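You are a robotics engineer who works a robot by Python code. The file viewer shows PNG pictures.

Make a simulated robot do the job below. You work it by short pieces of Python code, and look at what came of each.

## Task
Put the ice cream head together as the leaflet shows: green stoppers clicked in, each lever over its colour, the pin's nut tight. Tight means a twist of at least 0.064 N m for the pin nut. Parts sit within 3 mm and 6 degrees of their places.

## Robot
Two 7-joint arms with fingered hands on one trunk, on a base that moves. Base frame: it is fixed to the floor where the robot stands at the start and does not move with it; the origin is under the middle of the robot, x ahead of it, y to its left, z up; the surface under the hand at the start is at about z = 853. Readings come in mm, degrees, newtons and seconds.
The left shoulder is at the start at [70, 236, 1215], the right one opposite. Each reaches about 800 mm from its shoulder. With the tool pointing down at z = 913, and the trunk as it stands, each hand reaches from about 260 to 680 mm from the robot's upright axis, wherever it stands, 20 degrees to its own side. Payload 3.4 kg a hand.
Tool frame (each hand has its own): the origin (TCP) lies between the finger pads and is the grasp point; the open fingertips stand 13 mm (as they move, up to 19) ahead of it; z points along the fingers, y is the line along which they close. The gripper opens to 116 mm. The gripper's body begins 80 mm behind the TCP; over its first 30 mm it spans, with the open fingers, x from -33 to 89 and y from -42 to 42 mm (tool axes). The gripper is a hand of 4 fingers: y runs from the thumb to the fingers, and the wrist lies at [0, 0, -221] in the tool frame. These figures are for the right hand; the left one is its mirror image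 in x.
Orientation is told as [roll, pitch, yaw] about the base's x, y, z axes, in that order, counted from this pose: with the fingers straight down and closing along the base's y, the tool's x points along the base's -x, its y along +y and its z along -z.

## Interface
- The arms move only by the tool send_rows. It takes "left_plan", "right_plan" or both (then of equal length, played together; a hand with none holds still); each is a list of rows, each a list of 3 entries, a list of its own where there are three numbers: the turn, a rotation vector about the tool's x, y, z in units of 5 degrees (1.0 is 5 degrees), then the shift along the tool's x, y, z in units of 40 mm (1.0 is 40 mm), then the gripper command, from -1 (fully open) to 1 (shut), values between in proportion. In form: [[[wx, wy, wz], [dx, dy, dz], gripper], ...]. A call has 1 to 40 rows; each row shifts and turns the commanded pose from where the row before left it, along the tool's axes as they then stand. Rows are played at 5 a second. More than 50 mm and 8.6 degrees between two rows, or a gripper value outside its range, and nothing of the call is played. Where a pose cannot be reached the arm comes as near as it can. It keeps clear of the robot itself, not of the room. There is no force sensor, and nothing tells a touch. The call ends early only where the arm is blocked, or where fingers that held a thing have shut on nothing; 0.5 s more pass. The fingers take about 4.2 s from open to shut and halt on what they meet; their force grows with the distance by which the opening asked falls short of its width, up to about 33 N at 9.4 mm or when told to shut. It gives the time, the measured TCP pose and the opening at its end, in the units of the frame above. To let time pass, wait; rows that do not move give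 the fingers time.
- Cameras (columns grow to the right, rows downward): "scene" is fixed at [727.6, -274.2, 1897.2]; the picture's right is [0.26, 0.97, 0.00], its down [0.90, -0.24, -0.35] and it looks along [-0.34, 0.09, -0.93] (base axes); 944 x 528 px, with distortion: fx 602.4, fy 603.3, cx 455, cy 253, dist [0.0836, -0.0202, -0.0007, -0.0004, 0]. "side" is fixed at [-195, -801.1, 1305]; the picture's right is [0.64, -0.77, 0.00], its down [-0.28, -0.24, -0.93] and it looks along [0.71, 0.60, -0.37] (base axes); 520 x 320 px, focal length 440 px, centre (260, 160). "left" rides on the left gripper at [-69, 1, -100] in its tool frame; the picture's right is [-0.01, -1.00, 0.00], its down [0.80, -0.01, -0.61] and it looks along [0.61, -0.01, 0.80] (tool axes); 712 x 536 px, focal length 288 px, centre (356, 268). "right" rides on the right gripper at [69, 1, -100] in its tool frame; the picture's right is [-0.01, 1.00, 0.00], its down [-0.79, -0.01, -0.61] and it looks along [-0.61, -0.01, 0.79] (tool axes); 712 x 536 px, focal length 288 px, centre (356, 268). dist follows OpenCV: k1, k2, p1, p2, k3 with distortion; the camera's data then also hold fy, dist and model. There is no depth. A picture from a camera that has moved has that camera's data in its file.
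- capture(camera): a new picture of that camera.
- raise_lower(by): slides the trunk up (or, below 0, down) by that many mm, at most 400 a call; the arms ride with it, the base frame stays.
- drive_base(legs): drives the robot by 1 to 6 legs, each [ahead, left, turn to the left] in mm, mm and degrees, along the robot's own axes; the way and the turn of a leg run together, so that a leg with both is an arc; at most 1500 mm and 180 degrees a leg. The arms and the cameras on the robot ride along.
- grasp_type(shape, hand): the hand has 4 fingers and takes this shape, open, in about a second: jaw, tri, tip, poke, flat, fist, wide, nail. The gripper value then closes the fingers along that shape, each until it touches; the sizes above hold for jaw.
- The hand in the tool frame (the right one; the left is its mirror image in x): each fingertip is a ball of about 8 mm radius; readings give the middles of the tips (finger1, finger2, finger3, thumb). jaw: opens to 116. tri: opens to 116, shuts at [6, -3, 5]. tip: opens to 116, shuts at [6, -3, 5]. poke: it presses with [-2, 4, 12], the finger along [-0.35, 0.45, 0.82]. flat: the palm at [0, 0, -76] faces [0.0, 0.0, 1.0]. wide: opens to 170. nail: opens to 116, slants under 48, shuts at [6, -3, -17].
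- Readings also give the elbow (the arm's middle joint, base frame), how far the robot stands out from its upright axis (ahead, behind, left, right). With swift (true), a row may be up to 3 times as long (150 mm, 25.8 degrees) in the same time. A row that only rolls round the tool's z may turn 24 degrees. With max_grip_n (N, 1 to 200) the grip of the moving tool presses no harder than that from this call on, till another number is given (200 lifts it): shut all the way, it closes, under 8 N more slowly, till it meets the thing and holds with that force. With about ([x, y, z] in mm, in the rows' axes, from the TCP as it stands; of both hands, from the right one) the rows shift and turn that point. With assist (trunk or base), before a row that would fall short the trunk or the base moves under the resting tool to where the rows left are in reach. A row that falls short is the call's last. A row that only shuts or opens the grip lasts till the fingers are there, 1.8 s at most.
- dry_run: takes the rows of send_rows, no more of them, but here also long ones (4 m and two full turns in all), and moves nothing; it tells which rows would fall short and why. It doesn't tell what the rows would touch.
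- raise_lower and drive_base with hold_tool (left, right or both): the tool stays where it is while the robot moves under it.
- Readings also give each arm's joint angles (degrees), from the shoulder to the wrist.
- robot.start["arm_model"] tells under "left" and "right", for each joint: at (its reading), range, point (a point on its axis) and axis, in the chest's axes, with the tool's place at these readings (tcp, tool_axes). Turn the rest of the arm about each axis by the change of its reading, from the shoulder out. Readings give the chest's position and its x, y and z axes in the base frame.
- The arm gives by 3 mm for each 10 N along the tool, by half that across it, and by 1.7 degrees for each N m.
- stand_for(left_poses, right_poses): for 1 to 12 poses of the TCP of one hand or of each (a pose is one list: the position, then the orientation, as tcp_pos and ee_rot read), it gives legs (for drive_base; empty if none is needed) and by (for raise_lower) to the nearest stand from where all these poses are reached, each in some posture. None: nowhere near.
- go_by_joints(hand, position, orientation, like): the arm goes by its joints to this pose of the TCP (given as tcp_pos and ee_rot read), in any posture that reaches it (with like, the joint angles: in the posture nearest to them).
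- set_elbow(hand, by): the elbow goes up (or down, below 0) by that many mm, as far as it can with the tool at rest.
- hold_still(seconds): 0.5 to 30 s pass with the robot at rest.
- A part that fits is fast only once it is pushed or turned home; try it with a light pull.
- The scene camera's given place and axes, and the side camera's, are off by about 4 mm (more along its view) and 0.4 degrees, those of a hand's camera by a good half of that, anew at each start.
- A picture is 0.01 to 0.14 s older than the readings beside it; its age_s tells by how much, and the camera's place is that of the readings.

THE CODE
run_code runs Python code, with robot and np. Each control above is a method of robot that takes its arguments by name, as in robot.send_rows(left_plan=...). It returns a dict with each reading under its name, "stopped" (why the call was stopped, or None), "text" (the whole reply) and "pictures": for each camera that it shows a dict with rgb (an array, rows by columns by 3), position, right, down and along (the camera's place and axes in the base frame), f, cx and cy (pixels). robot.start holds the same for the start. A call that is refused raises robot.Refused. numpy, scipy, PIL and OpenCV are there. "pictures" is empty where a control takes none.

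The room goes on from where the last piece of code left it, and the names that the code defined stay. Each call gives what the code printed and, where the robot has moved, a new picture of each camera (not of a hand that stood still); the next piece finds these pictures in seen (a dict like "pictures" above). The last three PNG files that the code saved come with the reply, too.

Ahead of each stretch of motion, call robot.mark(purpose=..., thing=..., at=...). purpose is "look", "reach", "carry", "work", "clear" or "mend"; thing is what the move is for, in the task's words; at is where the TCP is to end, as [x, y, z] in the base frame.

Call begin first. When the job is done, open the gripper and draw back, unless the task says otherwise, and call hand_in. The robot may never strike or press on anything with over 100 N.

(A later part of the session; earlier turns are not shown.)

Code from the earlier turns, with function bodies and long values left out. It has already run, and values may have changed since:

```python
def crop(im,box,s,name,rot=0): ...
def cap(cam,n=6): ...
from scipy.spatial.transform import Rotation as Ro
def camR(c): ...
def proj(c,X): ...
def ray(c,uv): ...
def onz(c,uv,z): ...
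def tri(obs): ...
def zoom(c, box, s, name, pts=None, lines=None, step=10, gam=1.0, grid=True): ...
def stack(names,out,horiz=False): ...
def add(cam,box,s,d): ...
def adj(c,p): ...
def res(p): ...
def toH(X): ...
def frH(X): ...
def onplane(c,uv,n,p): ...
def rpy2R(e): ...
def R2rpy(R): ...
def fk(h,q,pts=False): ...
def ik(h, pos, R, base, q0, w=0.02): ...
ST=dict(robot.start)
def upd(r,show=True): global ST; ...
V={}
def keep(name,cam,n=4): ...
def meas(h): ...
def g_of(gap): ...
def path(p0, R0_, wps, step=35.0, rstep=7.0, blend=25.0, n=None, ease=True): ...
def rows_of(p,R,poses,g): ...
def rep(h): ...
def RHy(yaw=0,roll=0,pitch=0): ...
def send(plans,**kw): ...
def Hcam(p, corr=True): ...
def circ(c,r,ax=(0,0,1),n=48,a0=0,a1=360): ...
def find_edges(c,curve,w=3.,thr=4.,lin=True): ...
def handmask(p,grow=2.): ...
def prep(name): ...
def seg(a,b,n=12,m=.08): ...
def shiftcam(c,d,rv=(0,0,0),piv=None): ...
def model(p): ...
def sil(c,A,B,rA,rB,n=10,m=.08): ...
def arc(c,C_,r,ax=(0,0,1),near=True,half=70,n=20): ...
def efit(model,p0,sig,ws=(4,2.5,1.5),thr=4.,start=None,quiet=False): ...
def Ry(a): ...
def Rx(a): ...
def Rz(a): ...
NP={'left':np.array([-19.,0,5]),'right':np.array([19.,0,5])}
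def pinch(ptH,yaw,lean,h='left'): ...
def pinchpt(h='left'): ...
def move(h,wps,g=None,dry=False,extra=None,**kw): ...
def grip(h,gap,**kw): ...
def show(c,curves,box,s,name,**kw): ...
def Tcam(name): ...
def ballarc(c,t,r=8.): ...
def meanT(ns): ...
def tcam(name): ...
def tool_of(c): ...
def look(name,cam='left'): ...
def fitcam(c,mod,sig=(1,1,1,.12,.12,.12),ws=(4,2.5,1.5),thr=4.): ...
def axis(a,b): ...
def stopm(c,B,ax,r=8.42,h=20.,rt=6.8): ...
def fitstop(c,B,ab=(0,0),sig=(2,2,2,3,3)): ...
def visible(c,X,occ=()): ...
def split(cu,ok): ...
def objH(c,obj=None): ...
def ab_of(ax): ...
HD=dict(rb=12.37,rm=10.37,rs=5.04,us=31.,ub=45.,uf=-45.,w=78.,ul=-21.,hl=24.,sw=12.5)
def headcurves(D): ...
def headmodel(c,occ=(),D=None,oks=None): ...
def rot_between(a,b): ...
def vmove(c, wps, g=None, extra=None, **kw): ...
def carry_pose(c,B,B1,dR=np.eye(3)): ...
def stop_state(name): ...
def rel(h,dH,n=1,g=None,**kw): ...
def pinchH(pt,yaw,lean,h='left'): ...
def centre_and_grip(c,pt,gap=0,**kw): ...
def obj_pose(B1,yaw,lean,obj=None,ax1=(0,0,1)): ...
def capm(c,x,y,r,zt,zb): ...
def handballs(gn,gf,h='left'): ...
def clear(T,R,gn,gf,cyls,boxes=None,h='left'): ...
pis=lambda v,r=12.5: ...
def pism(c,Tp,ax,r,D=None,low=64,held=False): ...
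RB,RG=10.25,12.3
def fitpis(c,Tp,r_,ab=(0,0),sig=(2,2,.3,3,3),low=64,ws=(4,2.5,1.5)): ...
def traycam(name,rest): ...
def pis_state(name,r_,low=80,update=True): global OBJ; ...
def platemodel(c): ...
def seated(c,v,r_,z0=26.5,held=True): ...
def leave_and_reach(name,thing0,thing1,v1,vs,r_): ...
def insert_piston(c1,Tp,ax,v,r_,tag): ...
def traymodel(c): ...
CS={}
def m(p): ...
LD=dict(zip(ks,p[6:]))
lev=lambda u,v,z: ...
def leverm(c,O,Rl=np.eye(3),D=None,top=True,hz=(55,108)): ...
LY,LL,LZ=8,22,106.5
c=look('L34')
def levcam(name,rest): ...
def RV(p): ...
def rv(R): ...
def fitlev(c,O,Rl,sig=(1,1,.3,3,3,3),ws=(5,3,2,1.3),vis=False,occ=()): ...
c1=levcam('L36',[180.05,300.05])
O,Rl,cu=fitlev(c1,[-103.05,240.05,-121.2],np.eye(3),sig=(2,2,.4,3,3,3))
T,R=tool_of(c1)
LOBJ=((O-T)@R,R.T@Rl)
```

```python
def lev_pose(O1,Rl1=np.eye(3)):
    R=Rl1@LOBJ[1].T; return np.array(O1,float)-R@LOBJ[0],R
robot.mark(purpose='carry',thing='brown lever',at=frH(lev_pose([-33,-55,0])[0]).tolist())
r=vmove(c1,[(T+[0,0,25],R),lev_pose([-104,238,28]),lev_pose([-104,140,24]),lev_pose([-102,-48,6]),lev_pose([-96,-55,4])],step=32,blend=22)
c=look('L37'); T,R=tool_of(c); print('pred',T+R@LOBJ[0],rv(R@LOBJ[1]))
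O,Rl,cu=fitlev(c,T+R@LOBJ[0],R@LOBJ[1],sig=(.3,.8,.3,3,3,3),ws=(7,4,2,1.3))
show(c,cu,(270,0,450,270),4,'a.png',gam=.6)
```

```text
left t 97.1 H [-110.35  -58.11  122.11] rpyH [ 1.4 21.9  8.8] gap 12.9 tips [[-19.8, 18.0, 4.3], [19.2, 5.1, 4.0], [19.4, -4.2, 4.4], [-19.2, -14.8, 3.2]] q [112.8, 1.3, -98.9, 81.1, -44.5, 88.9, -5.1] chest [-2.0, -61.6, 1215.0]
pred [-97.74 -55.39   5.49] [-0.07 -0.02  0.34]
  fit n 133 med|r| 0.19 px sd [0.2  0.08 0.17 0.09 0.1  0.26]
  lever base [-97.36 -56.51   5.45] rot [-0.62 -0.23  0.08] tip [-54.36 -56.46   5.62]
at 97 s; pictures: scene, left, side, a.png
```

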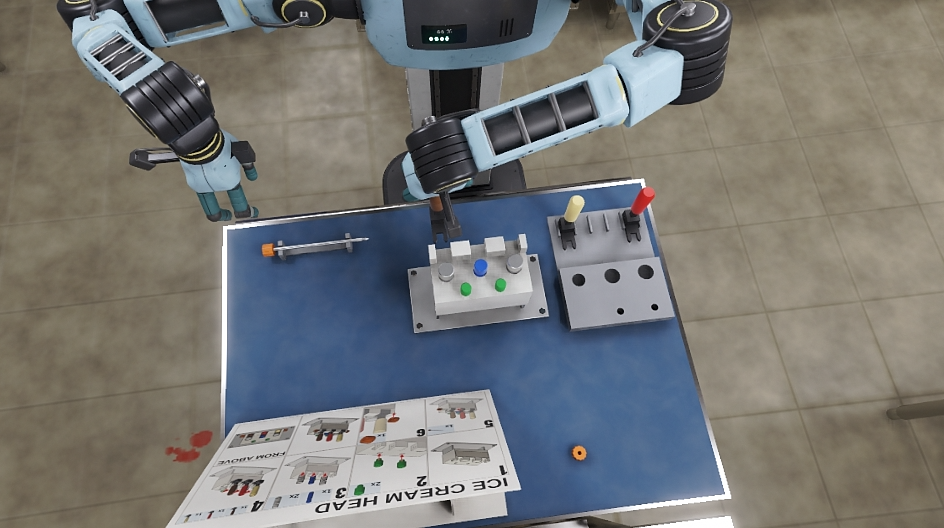

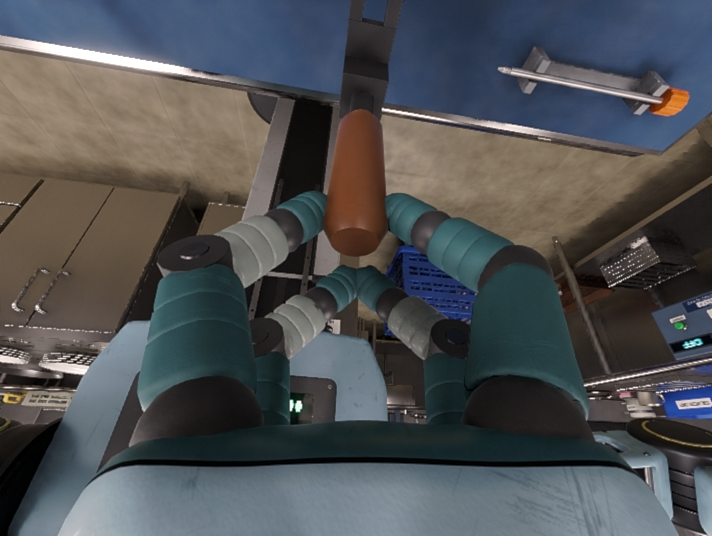

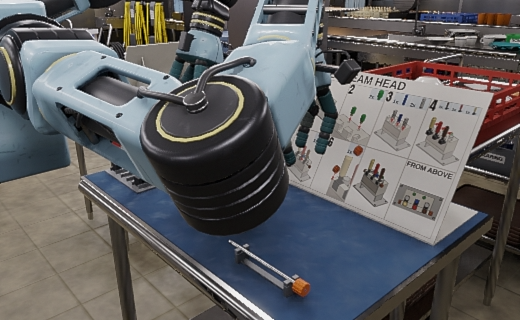

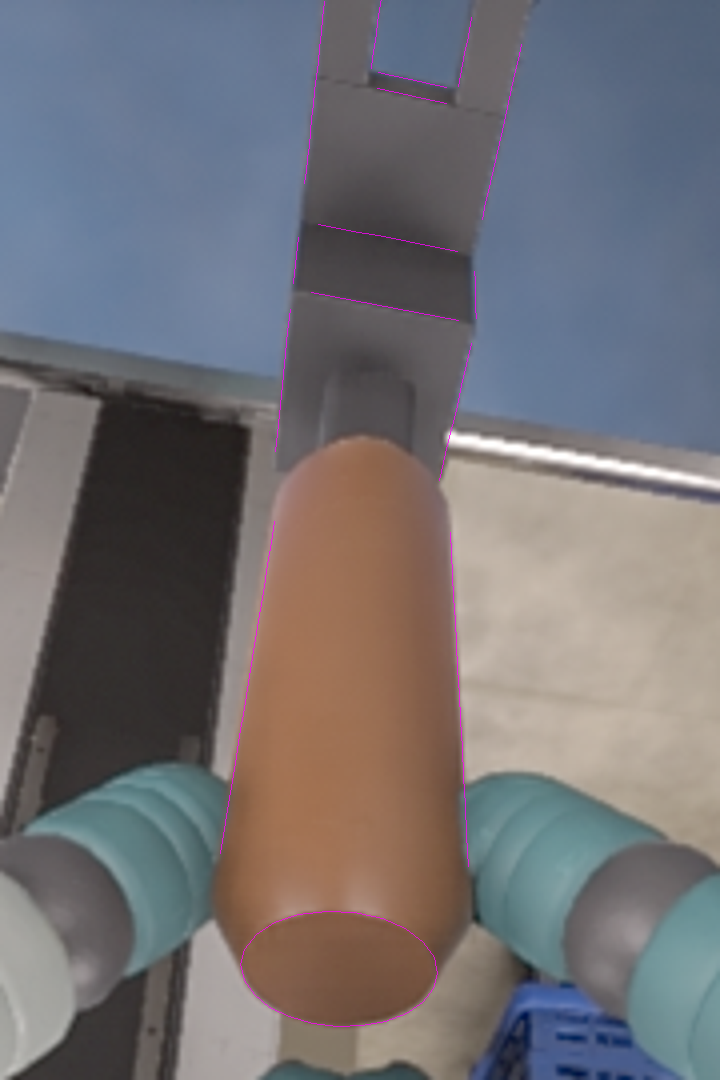

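```python
def scene_cam(name,cam='scene'):
    keep(name,cam); return prep(name)
cs_=scene_cam('S1')
W=lambda P:O+np.array(P,float)@Rl.T
fk_=[W([[12,s*12,6.7],[37,s*12,6.7],[43,s*9,6.7],[37,s*5.4,6.7],[27.6,s*5.4,6.7],[27.6,0,6.7]]) for s in(1,-1)]
show(cs_,fk_+headcurves(HD)[8:24],(420,210,470,265),16,'a1.png',gam=.6)
zoom(V['L28c'],(480,165,700,240),6.5,'b1.png',gam=.8); zoom(V['L37'],(490,35,710,125),6.5,'b2.png',gam=.8); stack(['b1.png','b2.png'],'b.png')
for n in('L27','L28c','L29'):
    CS[n]=fitcam(prep(n),lambda c:headmodel(c,[([0,-55,0],[0,-55,100 if n=='L27' else 27],14)])+[circ([0,55,0],12.55)],ws=(5,3,1.5))
PN=dict(u0=-120.,v0=-352.,z0=-100.5,u1=-120.,z1=-101.,r=3.,rk=12.,lk=20.,va=-219.8,vb=-339.5,zr=-97.8,ur=-120.,hw=4.,hu=13.5)
def pinm(c,A,ax,r=3.,rk=12.,lk=20.,s0=22,s1=125):
    A=np.array(A,float); ax=np.array(ax,float); ax/=np.linalg.norm(ax); e=(c['position']-A)@ax
    return sil(c,A+s0*ax,A+s1*ax,r,r,24,0)+sil(c,A-lk*ax,A,rk,rk,8,.15)+[arc(c,A-lk*ax,rk,ax,half=50),arc(c,A,rk,ax,half=50)]
def restm(D):
    cu=[]
    for v in(D['va'],D['vb']):
        for s in(1,-1):
            a,b=D['ur']+s*5.5,D['ur']+s*D['hu']; z=D['zr']; h=D['hw']
            cu+=[seg([a,v-h,z],[b,v-h,z],5,.15),seg([a,v+h,z],[b,v+h,z],5,.15),seg([b,v-h,z],[b,v+h,z],5,.15)]
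    return cu
def pinrest(c,D): return restm(D)+pinm(c,[D['u0'],D['v0'],D['z0']],[D['u1']-D['u0'],170,D['z1']-D['z0']],D['r'],D['rk'],D['lk'])
ks=list(PN)
m=lambda p:[(CS[n],x) for n in('L20','L22','L27','L28c','L29') for x in pinrest(CS[n],dict(zip(ks,p)))]+[(c_,x) for c_ in CR for x in pinrest(c_,dict(zip(ks,p)))]
CR=[prep('R0'),prep('R1'),prep('R2')]
p=efit(m,[PN[k] for k in ks],[1.5]*len(ks),ws=(2.5,1.5,1.2)); PN=dict(zip(ks,p)); print({k:round(float(v),2) for k,v in PN.items()})
c1=fitcam(c,lambda c:pinrest(c,PN),sig=(.7,.7,.7,.07,.07,.07),ws=(3,1.5))
T,R=tool_of(c); LOBJ=((O-T)@R,R.T@Rl); T,R=tool_of(c1); print('lever',T+R@LOBJ[0],rv(R@LOBJ[1]))
```

```text
fit n 142 med|r| 0.13 px sd [0.32 0.33 0.24 0.08 0.09 0.08]
  cam shift [ 1.04 -0.8   0.74 -0.05 -0.05 -0.05]
  fit n 141 med|r| 0.20 px sd [0.12 0.19 0.18 0.06 0.08 0.05]
  cam shift [ 0.73 -0.21  1.47 -0.01 -0.08 -0.06]
  fit n 141 med|r| 0.22 px sd [0.13 0.19 0.19 0.06 0.08 0.06]
  cam shift [ 0.71  0.01  0.36 -0.04 -0.1   0.02]
  fit n 1221 med|r| 0.23 px sd [0.07 0.11 0.09 0.16 0.22 0.04 0.07 0.12 0.12 0.17 0.12 0.09 0.06 0.07]
{'u0': -120.29, 'v0': -350.1, 'z0': -102.02, 'u1': -118.99, 'z1': -99.93, 'r': 2.21, 'rk': 11.04, 'lk': 19.12, 'va': -219.65, 'vb': -339.47, 'zr': -98.4, 'ur': -119.98, 'hw': 4.07, 'hu': 14.02}
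  fit n 164 med|r| 0.21 px sd [0.39 0.38 0.49 0.05 0.06 0.05]
  cam shift [ 0.87 -0.52  0.16 -0.05 -0.04 -0.01]
lever [-96.37 -57.17   5.56] [-0.67 -0.27  0.07]
at 97 s; pictures: a1.png, b.png
```

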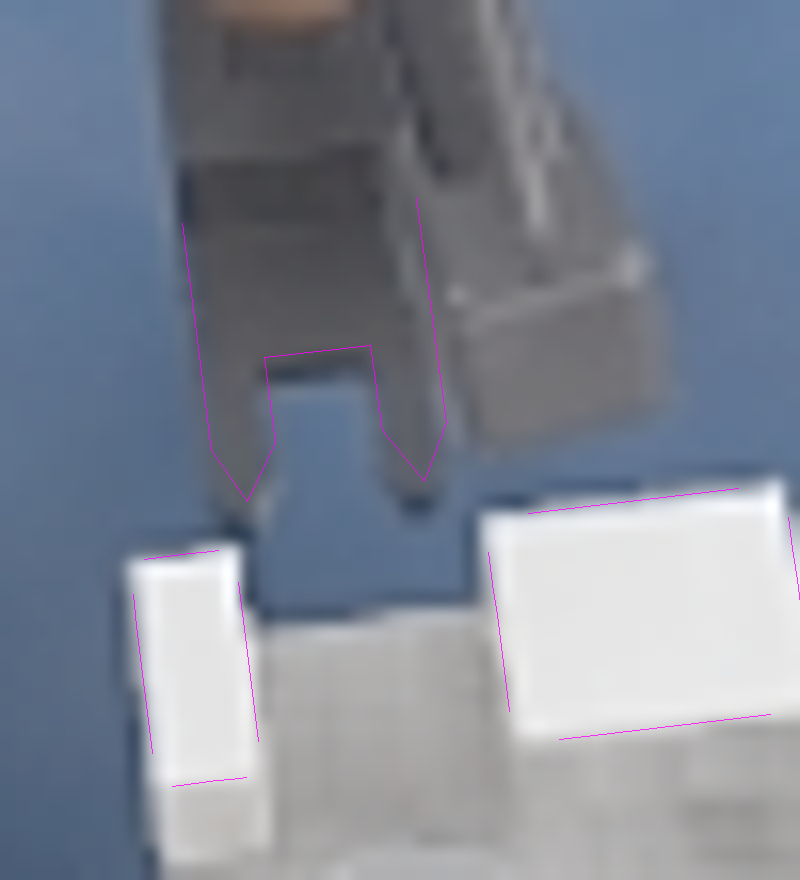

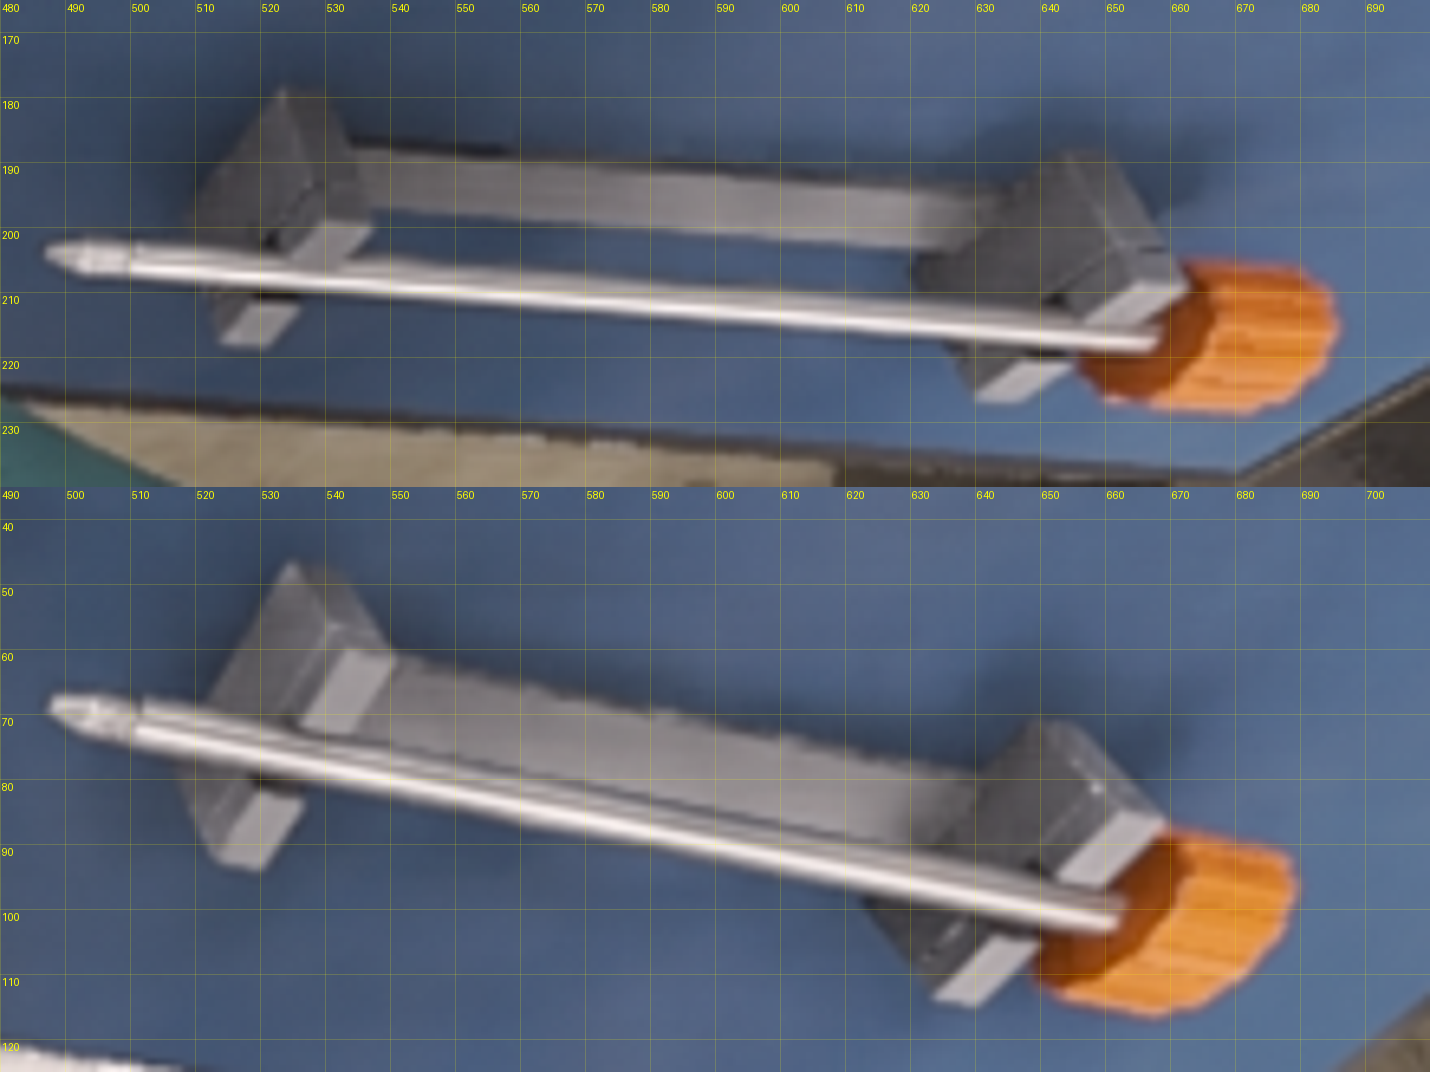

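```python
LEVOCC=[]
def lev_state(name,sig=(.3,.8,.3,3,3,3),update=True,O=None,Rl=None):
    global LOBJ
    c=look(name); T,R=tool_of(c); O_=T+R@LOBJ[0] if O is None else np.array(O,float)
    occ=[(O_+[0,0,40],O_+[0,0,120],13),(O_+[-14,0,12],O_+[45,0,6],11.5)]
    c1=fitcam(c,lambda c:headmodel(c,occ)+pinrest(c,PN),sig=(1,1,1,.08,.08,.08),ws=(4,2.5,1.5),thr=3); T,R=tool_of(c1)
    if O is None: O,Rl=T+R@LOBJ[0],R@LOBJ[1]; print('  pred',O,rv(Rl))
    O,Rl,cu=fitlev(c1,O,Rl,sig=sig,ws=(4,2.5,1.5,1.2),vis=True)
    if update: LOBJ=((O-T)@R,R.T@Rl)
    show(c1,cu+headmodel(c1,occ),(230,0,490,170),5.5,'a.png',gam=.7)
    return c1,O,Rl
r=vmove(c1,[lev_pose([-90,-55.1,4]),lev_pose([-63,-55.1,3])],step=8,blend=2)
c1,O,Rl=lev_state('L38')
```

```text
left t 99.5 H [-75.35 -56.44 120.61] rpyH [ 1.9 21.7  8.9] gap 12.8 tips [[-19.8, 18.0, 4.3], [19.2, 5.1, 4.0], [19.4, -4.2, 4.4], [-19.2, -14.8, 3.2]] q [111.0, -1.2, -99.9, 71.7, -45.9, 93.0, -10.5] chest [-2.0, -61.5, 1215.0]
  fit n 222 med|r| 0.14 px sd [0.19 0.15 0.24 0.03 0.05 0.03]
  cam shift [ 0.25 -1.04  0.11  0.02 -0.01 -0.04]
  pred [-60.86 -54.45   3.61] [-0.14 -0.33  0.03]
  fit n 131 med|r| 0.20 px sd [0.2  0.09 0.18 0.08 0.1  0.23]
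  lever base [-60.89 -54.7    3.6 ] rot [-0.23 -0.3   0.37] tip [-17.89 -54.42   3.83]
at 100 s; pictures: scene, left, side, a.png
```

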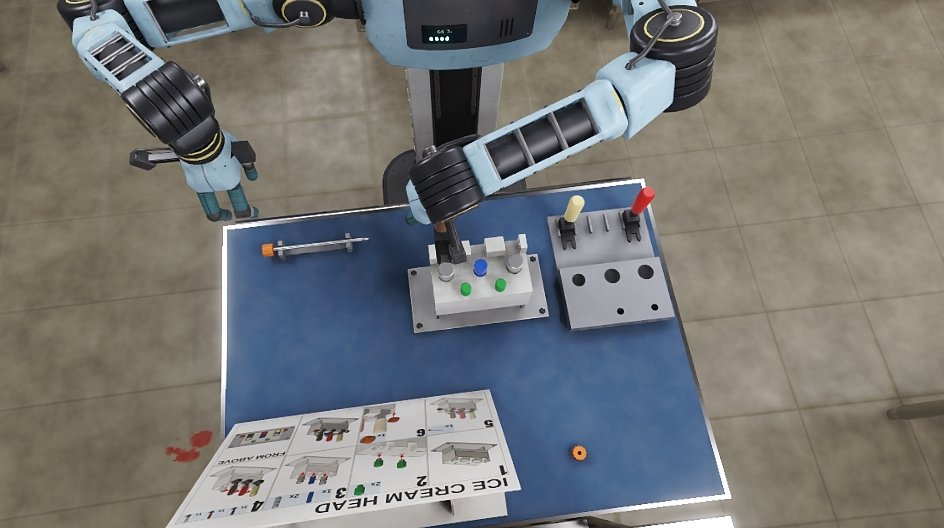

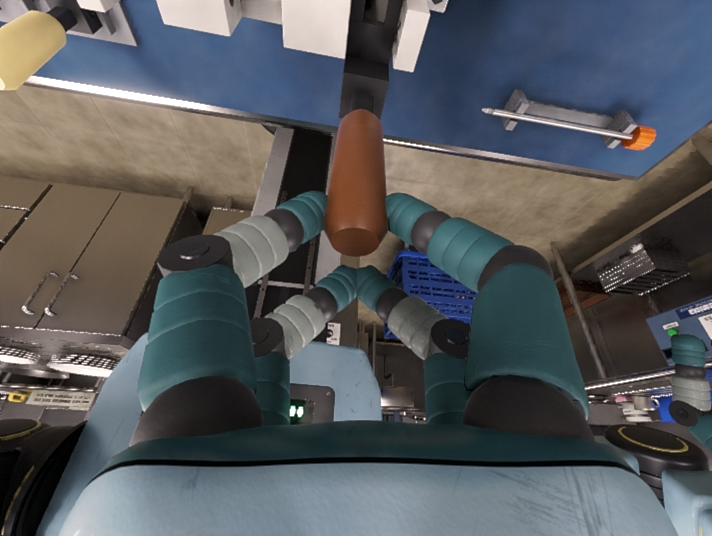

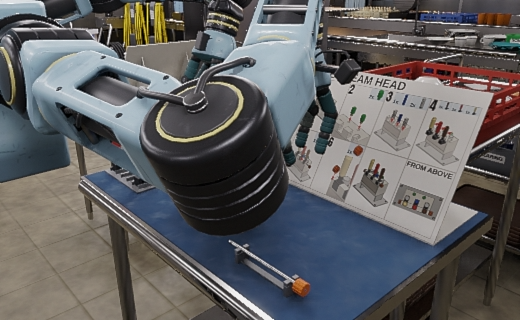

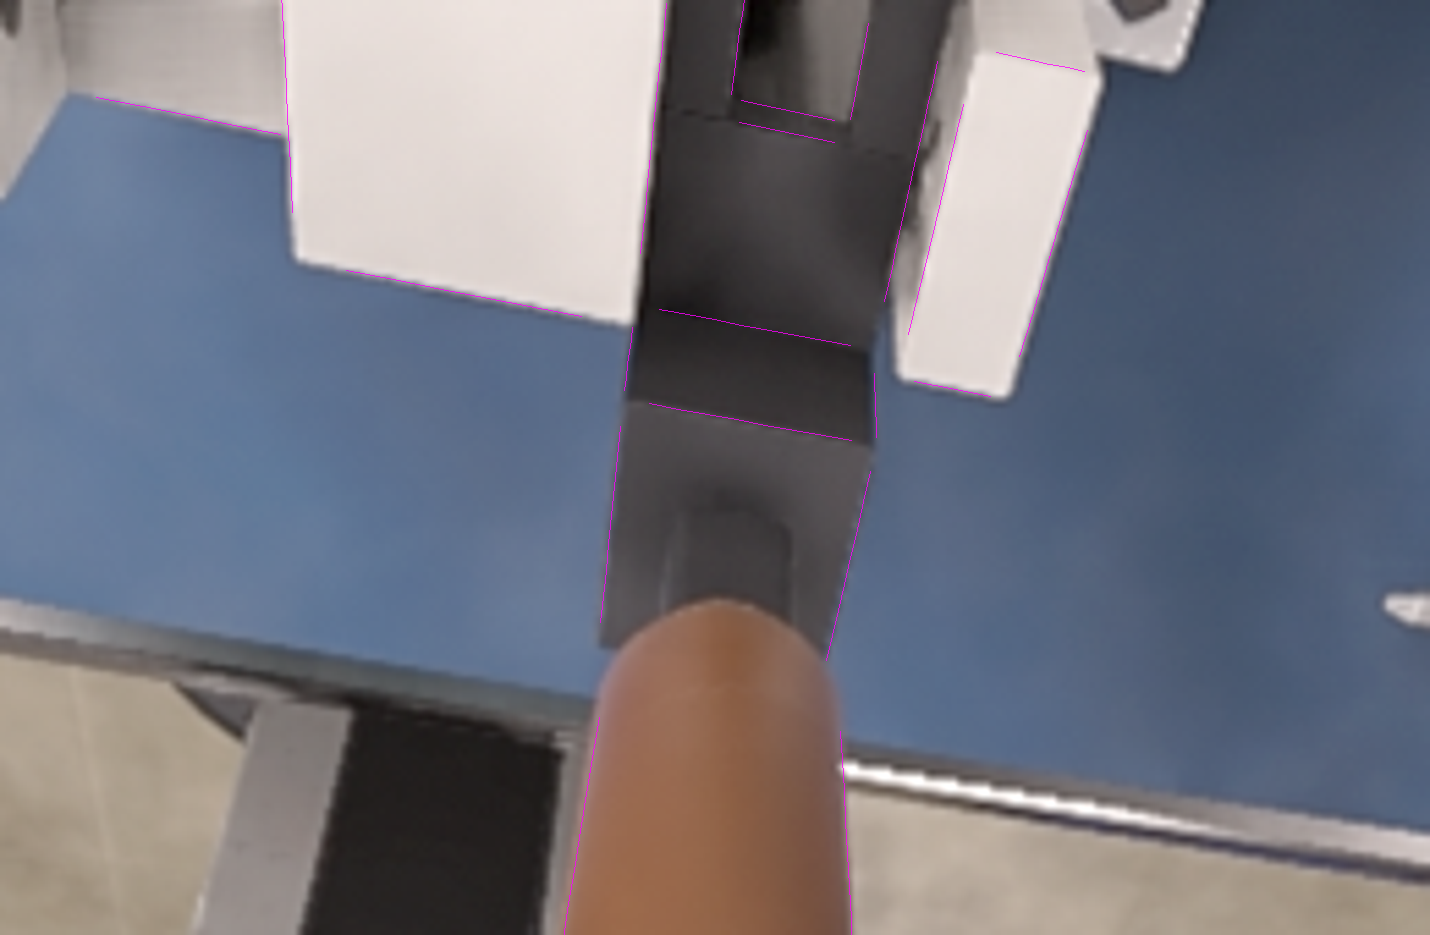

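```python
robot.mark(purpose='work',thing='brown lever',at=frH(lev_pose([-33,-55,0])[0]).tolist())
Rg=RV([0,-.1,0])
r=vmove(c1,[lev_pose([-55,-55,0.7],Rg),lev_pose([-43,-55,0.6],Rg)],step=6,blend=1)
c1,O,Rl=lev_state('L39')
```

```text
left t 100.9 H [-58.28 -58.04 116.61] rpyH [ 2.6 22.4  8.7] gap 12.8 tips [[-19.8, 18.0, 4.3], [19.2, 5.1, 4.0], [19.4, -4.2, 4.4], [-19.2, -14.8, 3.2]] q [109.4, -4.1, -100.6, 64.5, -46.6, 96.1, -14.5] chest [-1.9, -61.7, 1215.0]
  fit n 262 med|r| 0.13 px sd [0.17 0.13 0.15 0.03 0.05 0.03]
  cam shift [-0.33 -0.2   0.46 -0.09 -0.02 -0.03]
  pred [-43.7  -54.5    0.15] [ 0.38  0.35 -0.19]
  fit n 99 med|r| 0.39 px sd [0.21 0.09 0.18 0.09 0.12 0.39]
  lever base [-45.38 -54.74   0.18] rot [ 0.32  1.3  -0.24] tip [ -2.39 -54.92  -0.79]
at 101 s; pictures: scene, left, side, a.png
```

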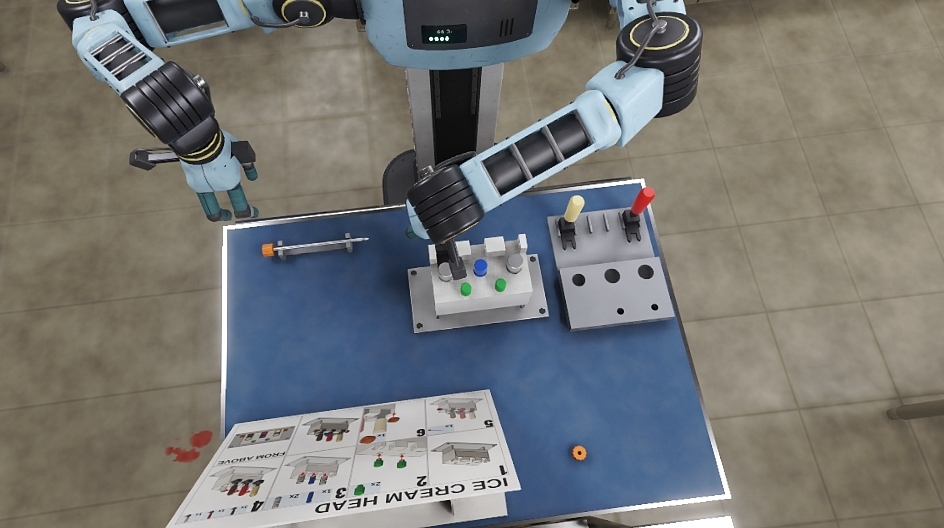

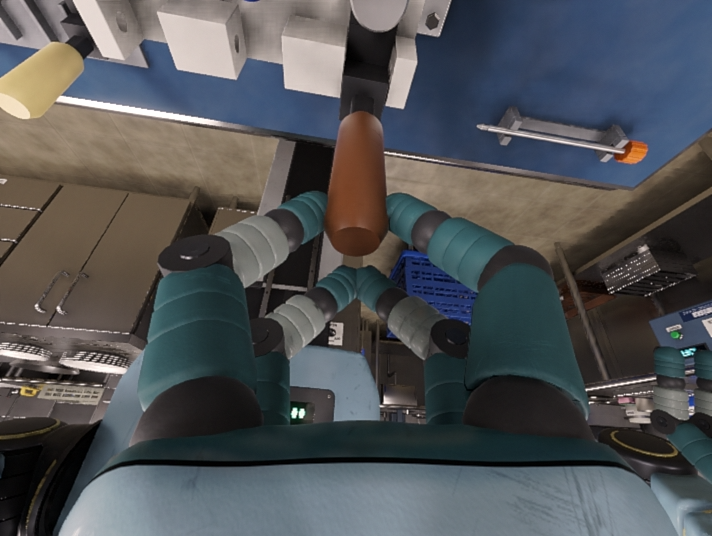

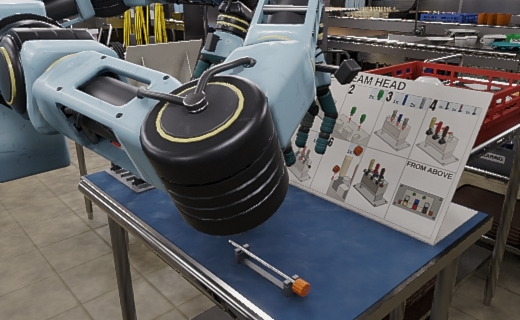

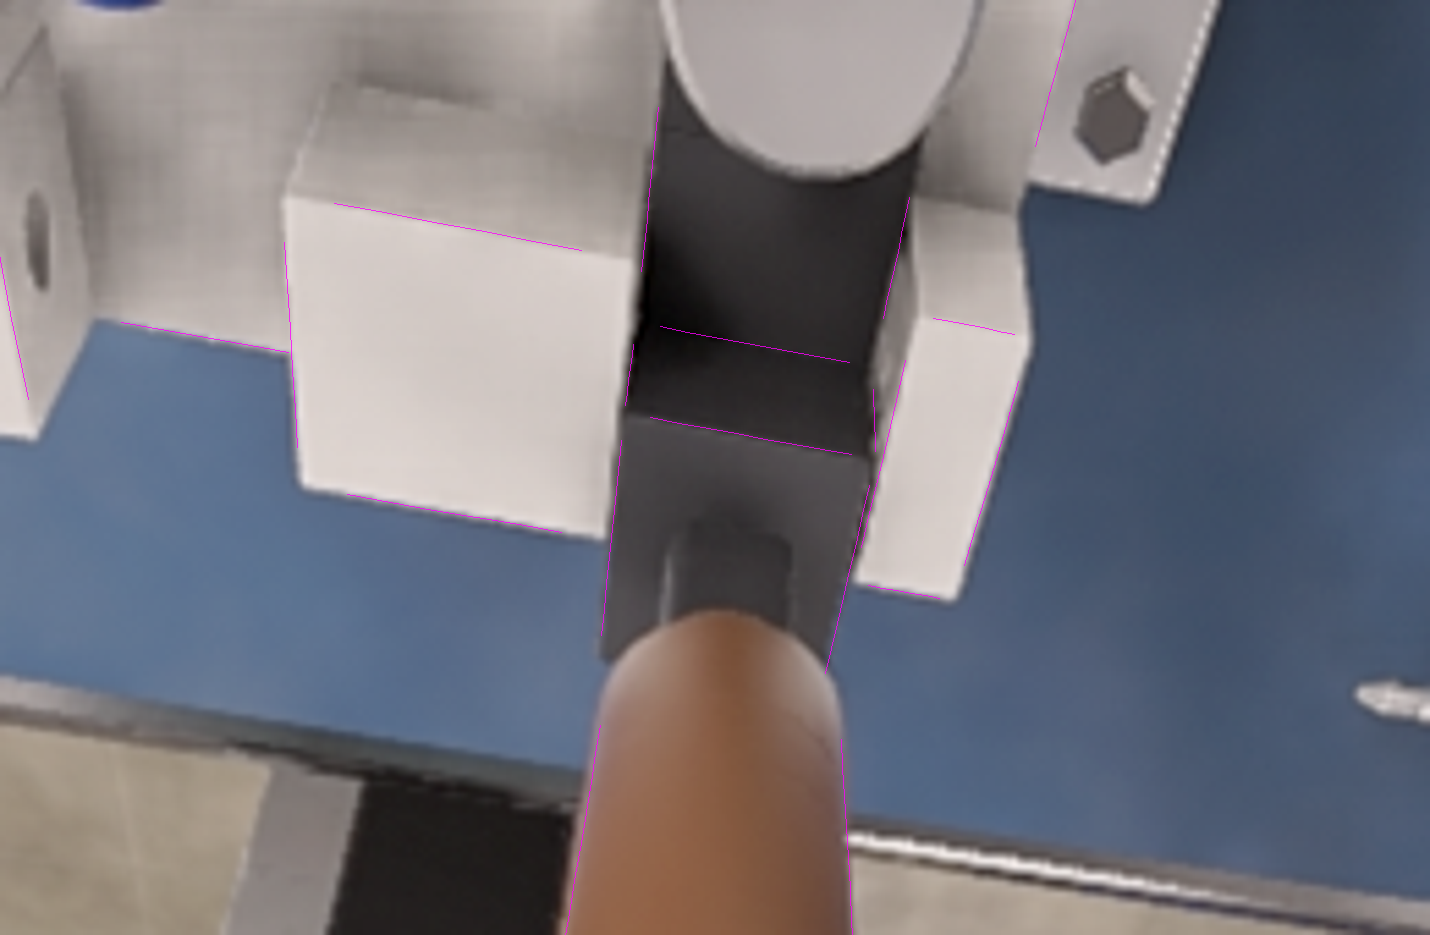

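```python
Rg=RV([0.2,.55,-.1])
r=vmove(c1,[lev_pose([-43,-54.9,1.1],Rg),lev_pose([-33.6,-54.9,1.0],Rg)],step=5,blend=1)
c1,O,Rl=lev_state('L40')
```

```text
left t 101.8 H [-47.63 -56.18 117.91] rpyH [ 2.4 21.5  8.6] gap 12.8 tips [[-19.8, 18.0, 4.3], [19.2, 5.1, 4.0], [19.4, -4.2, 4.4], [-19.2, -14.8, 3.2]] q [109.3, -4.8, -100.8, 62.0, -47.3, 96.7, -15.9] chest [-1.8, -61.8, 1215.0]
  fit n 266 med|r| 0.15 px sd [0.18 0.14 0.15 0.03 0.05 0.03]
  cam shift [ 0.73 -0.94  0.19 -0.08 -0.02 -0.03]
  pred [-33.48 -54.75   0.92] [ 0.18  0.45 -0.21]
  fit n 84 med|r| 0.26 px sd [0.21 0.1  0.18 0.1  0.11 0.65]
  lever base [-36.24 -54.01   0.98] rot [ 0.51  1.97 -0.81] tip [  6.73 -54.61  -0.5 ]
at 102 s; pictures: scene, left, side, a.png
```

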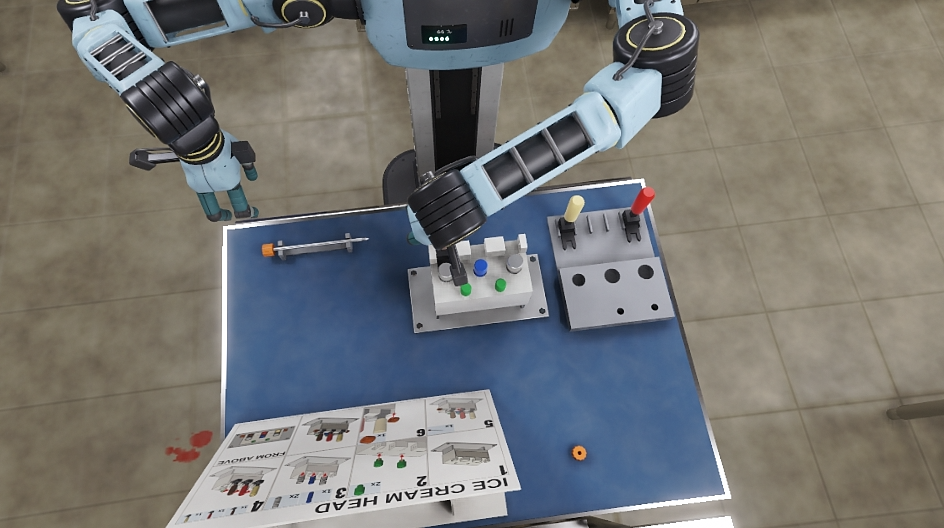

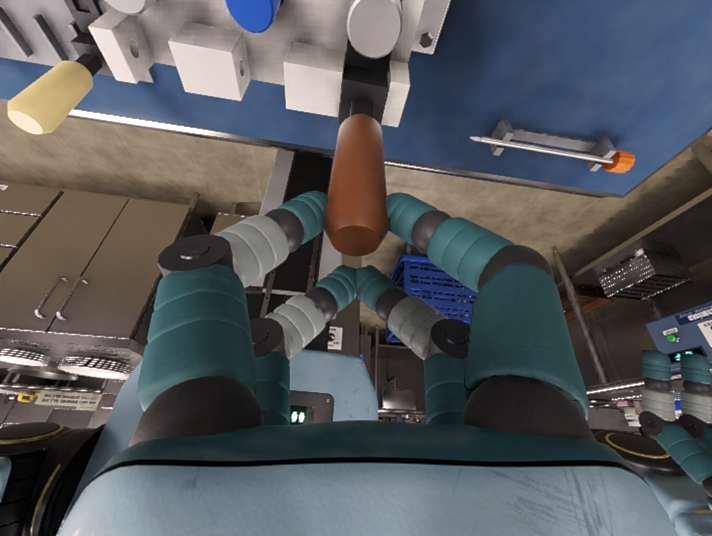

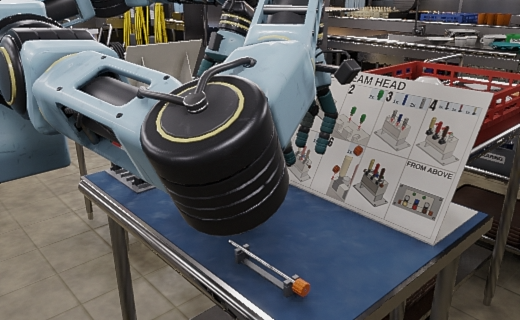

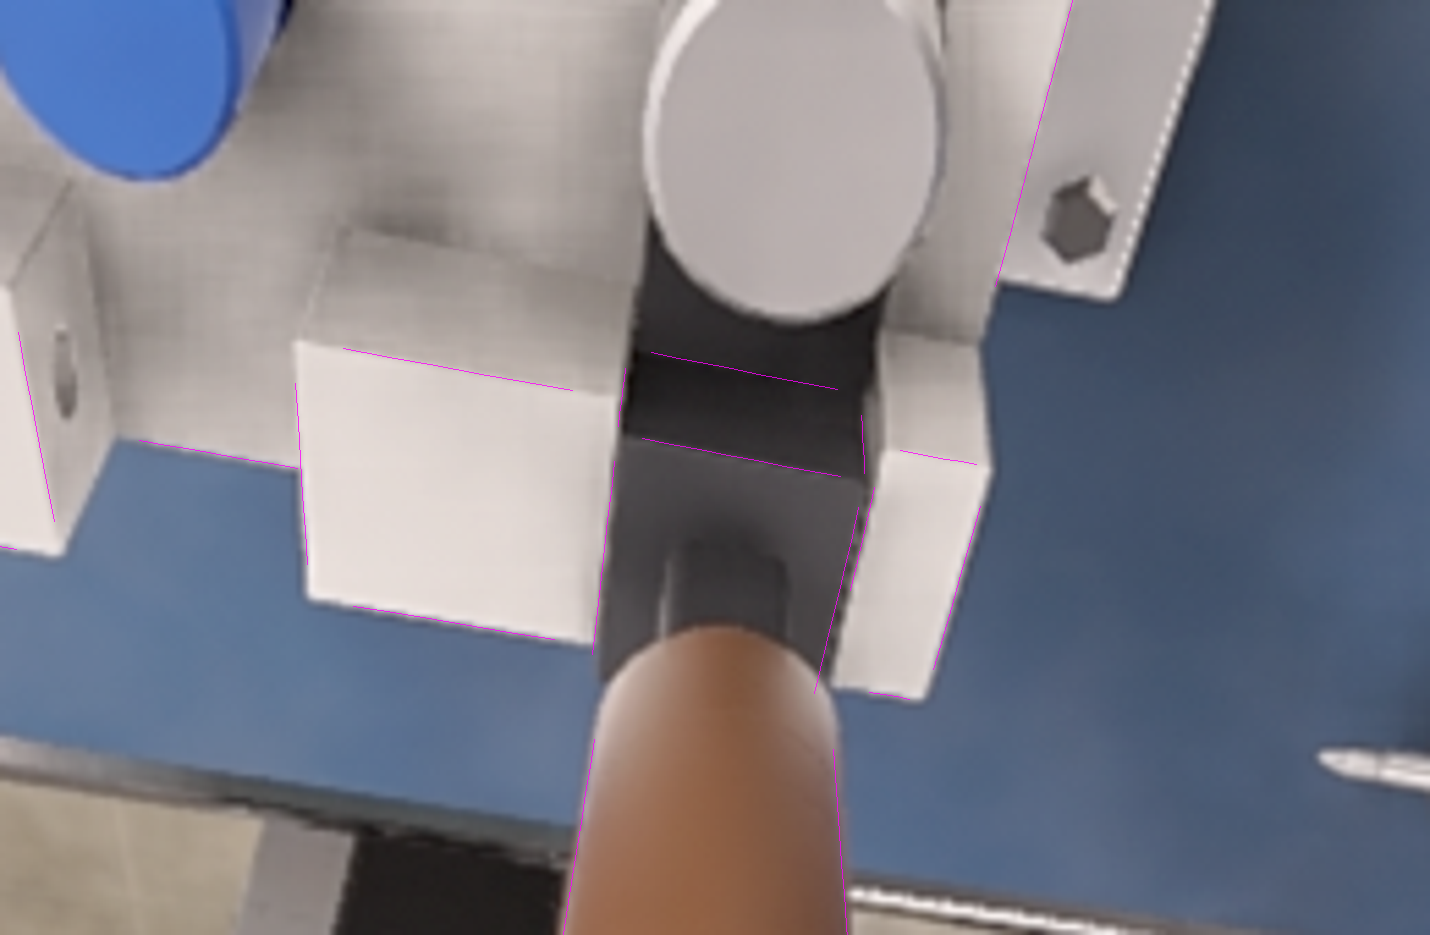

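```python
Rg=RV([0.2,-.2,-.3])
r=vmove(c1,[lev_pose([-32.5,-54.9,0.8],Rg)],step=3,n=2)
c1,O,Rl=lev_state('L41')
```

```text
left t 102.5 H [-48.43 -57.7  116.21] rpyH [ 1.8 19.3  9.1] gap 12.7 tips [[-19.8, 18.0, 4.3], [19.2, 5.1, 4.0], [19.4, -4.2, 4.4], [-19.1, -15.4, 2.8]] q [111.0, -3.7, -102.1, 65.4, -47.2, 93.6, -14.6] chest [-1.9, -61.5, 1215.3]
  fit n 262 med|r| 0.12 px sd [0.19 0.15 0.16 0.03 0.05 0.03]
  cam shift [ 0.05  0.03  1.19  0.02 -0.05 -0.01]
  pred [-32.42 -54.38   0.51] [ 0.25 -0.31 -0.17]
  fit n 87 med|r| 0.29 px sd [0.2  0.08 0.19 0.09 0.11 0.58]
  lever base [-33.21 -54.13   0.44] rot [ 0.42  0.15 -0.44] tip [  9.79 -54.46   0.33]
at 102 s; pictures: scene, side, a.png
```

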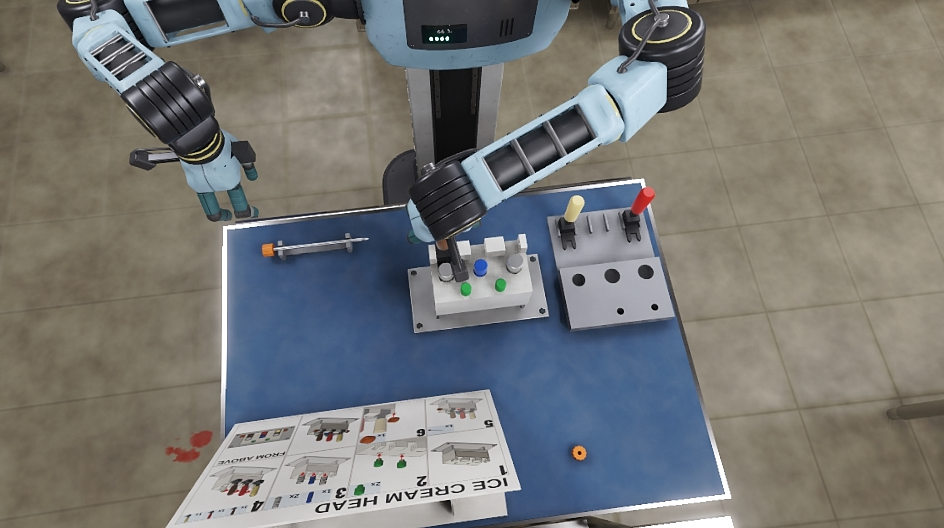

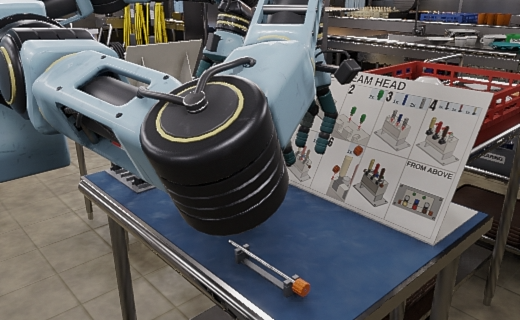

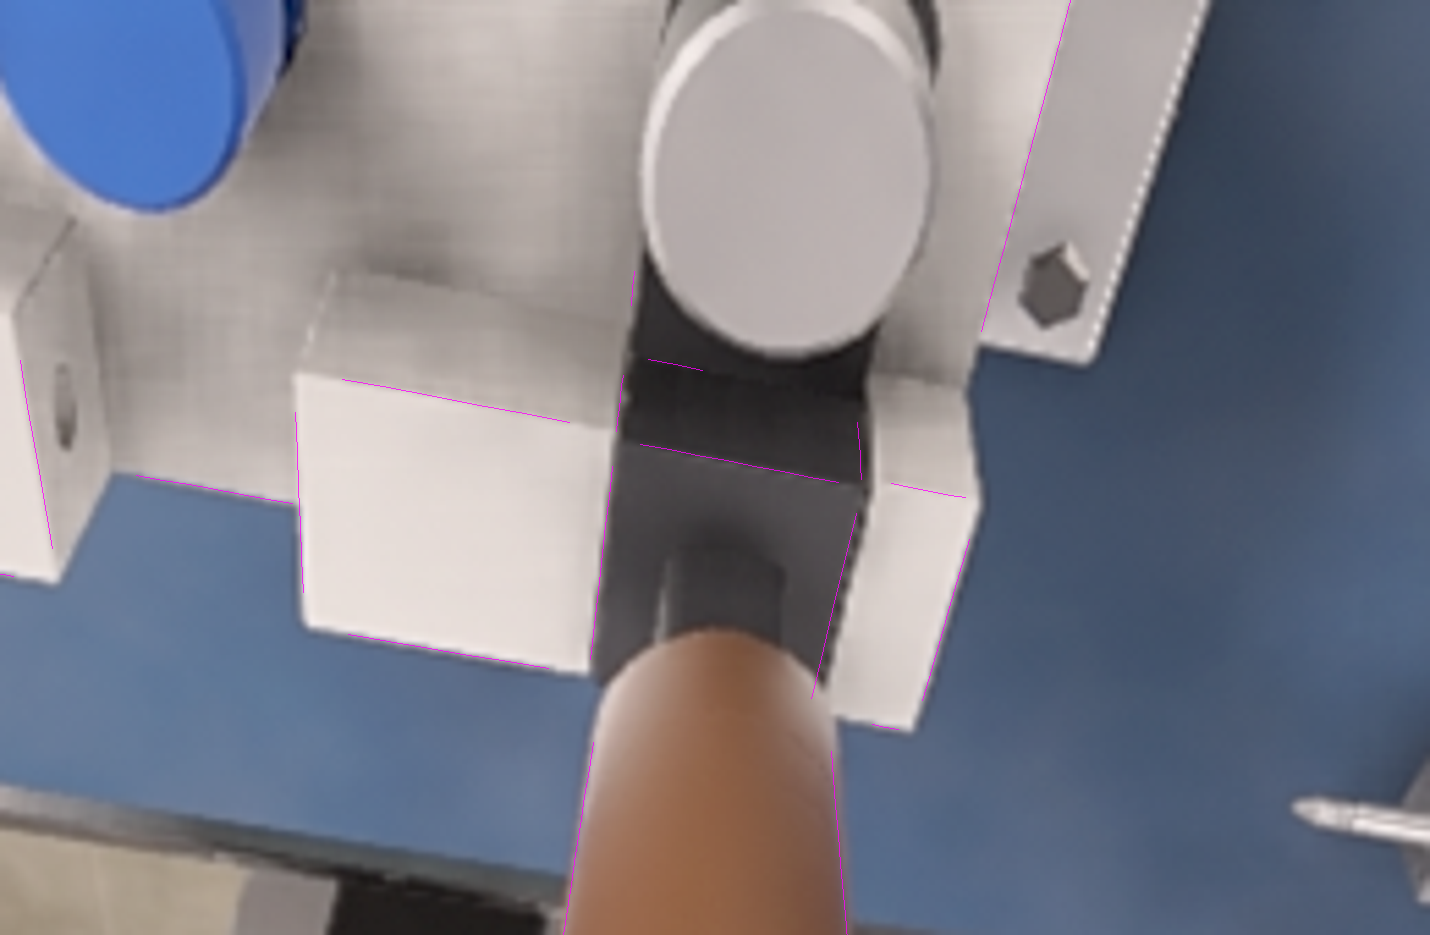

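```python
robot.mark(purpose='clear',thing='brown lever',at=pinch([-33,-55,145],LY,LL)[0].tolist())
grip('left',35)
c1,O,Rl=lev_state('L42',sig=(2,1,.3,1,1,1),update=False,O=[-33,-54.6,0],Rl=np.eye(3))
```

```text
left t 103.8 H [-48.9  -57.97 116.61] rpyH [ 1.8 19.2  9.2] gap 34.3 tips [[-18.8, 25.0, 4.4], [19.4, 25.0, 5.2], [18.9, -25.4, 5.0], [-18.8, -26.3, 5.4]] q [111.2, -3.7, -102.1, 65.5, -47.2, 93.6, -14.5] chest [-2.0, -61.6, 1215.3]
  fit n 261 med|r| 0.12 px sd [0.19 0.16 0.16 0.03 0.05 0.03]
  cam shift [ 1.19 -0.12  0.35  0.01 -0.05 -0.02]
  fit n 94 med|r| 0.30 px sd [0.25 0.09 0.26 0.1  0.13 0.53]
  lever base [-33.49 -54.43  -0.06] rot [ 0.03  0.27 -0.22] tip [  9.51 -54.6   -0.26]
at 104 s; pictures: scene, left, side, a.png
```

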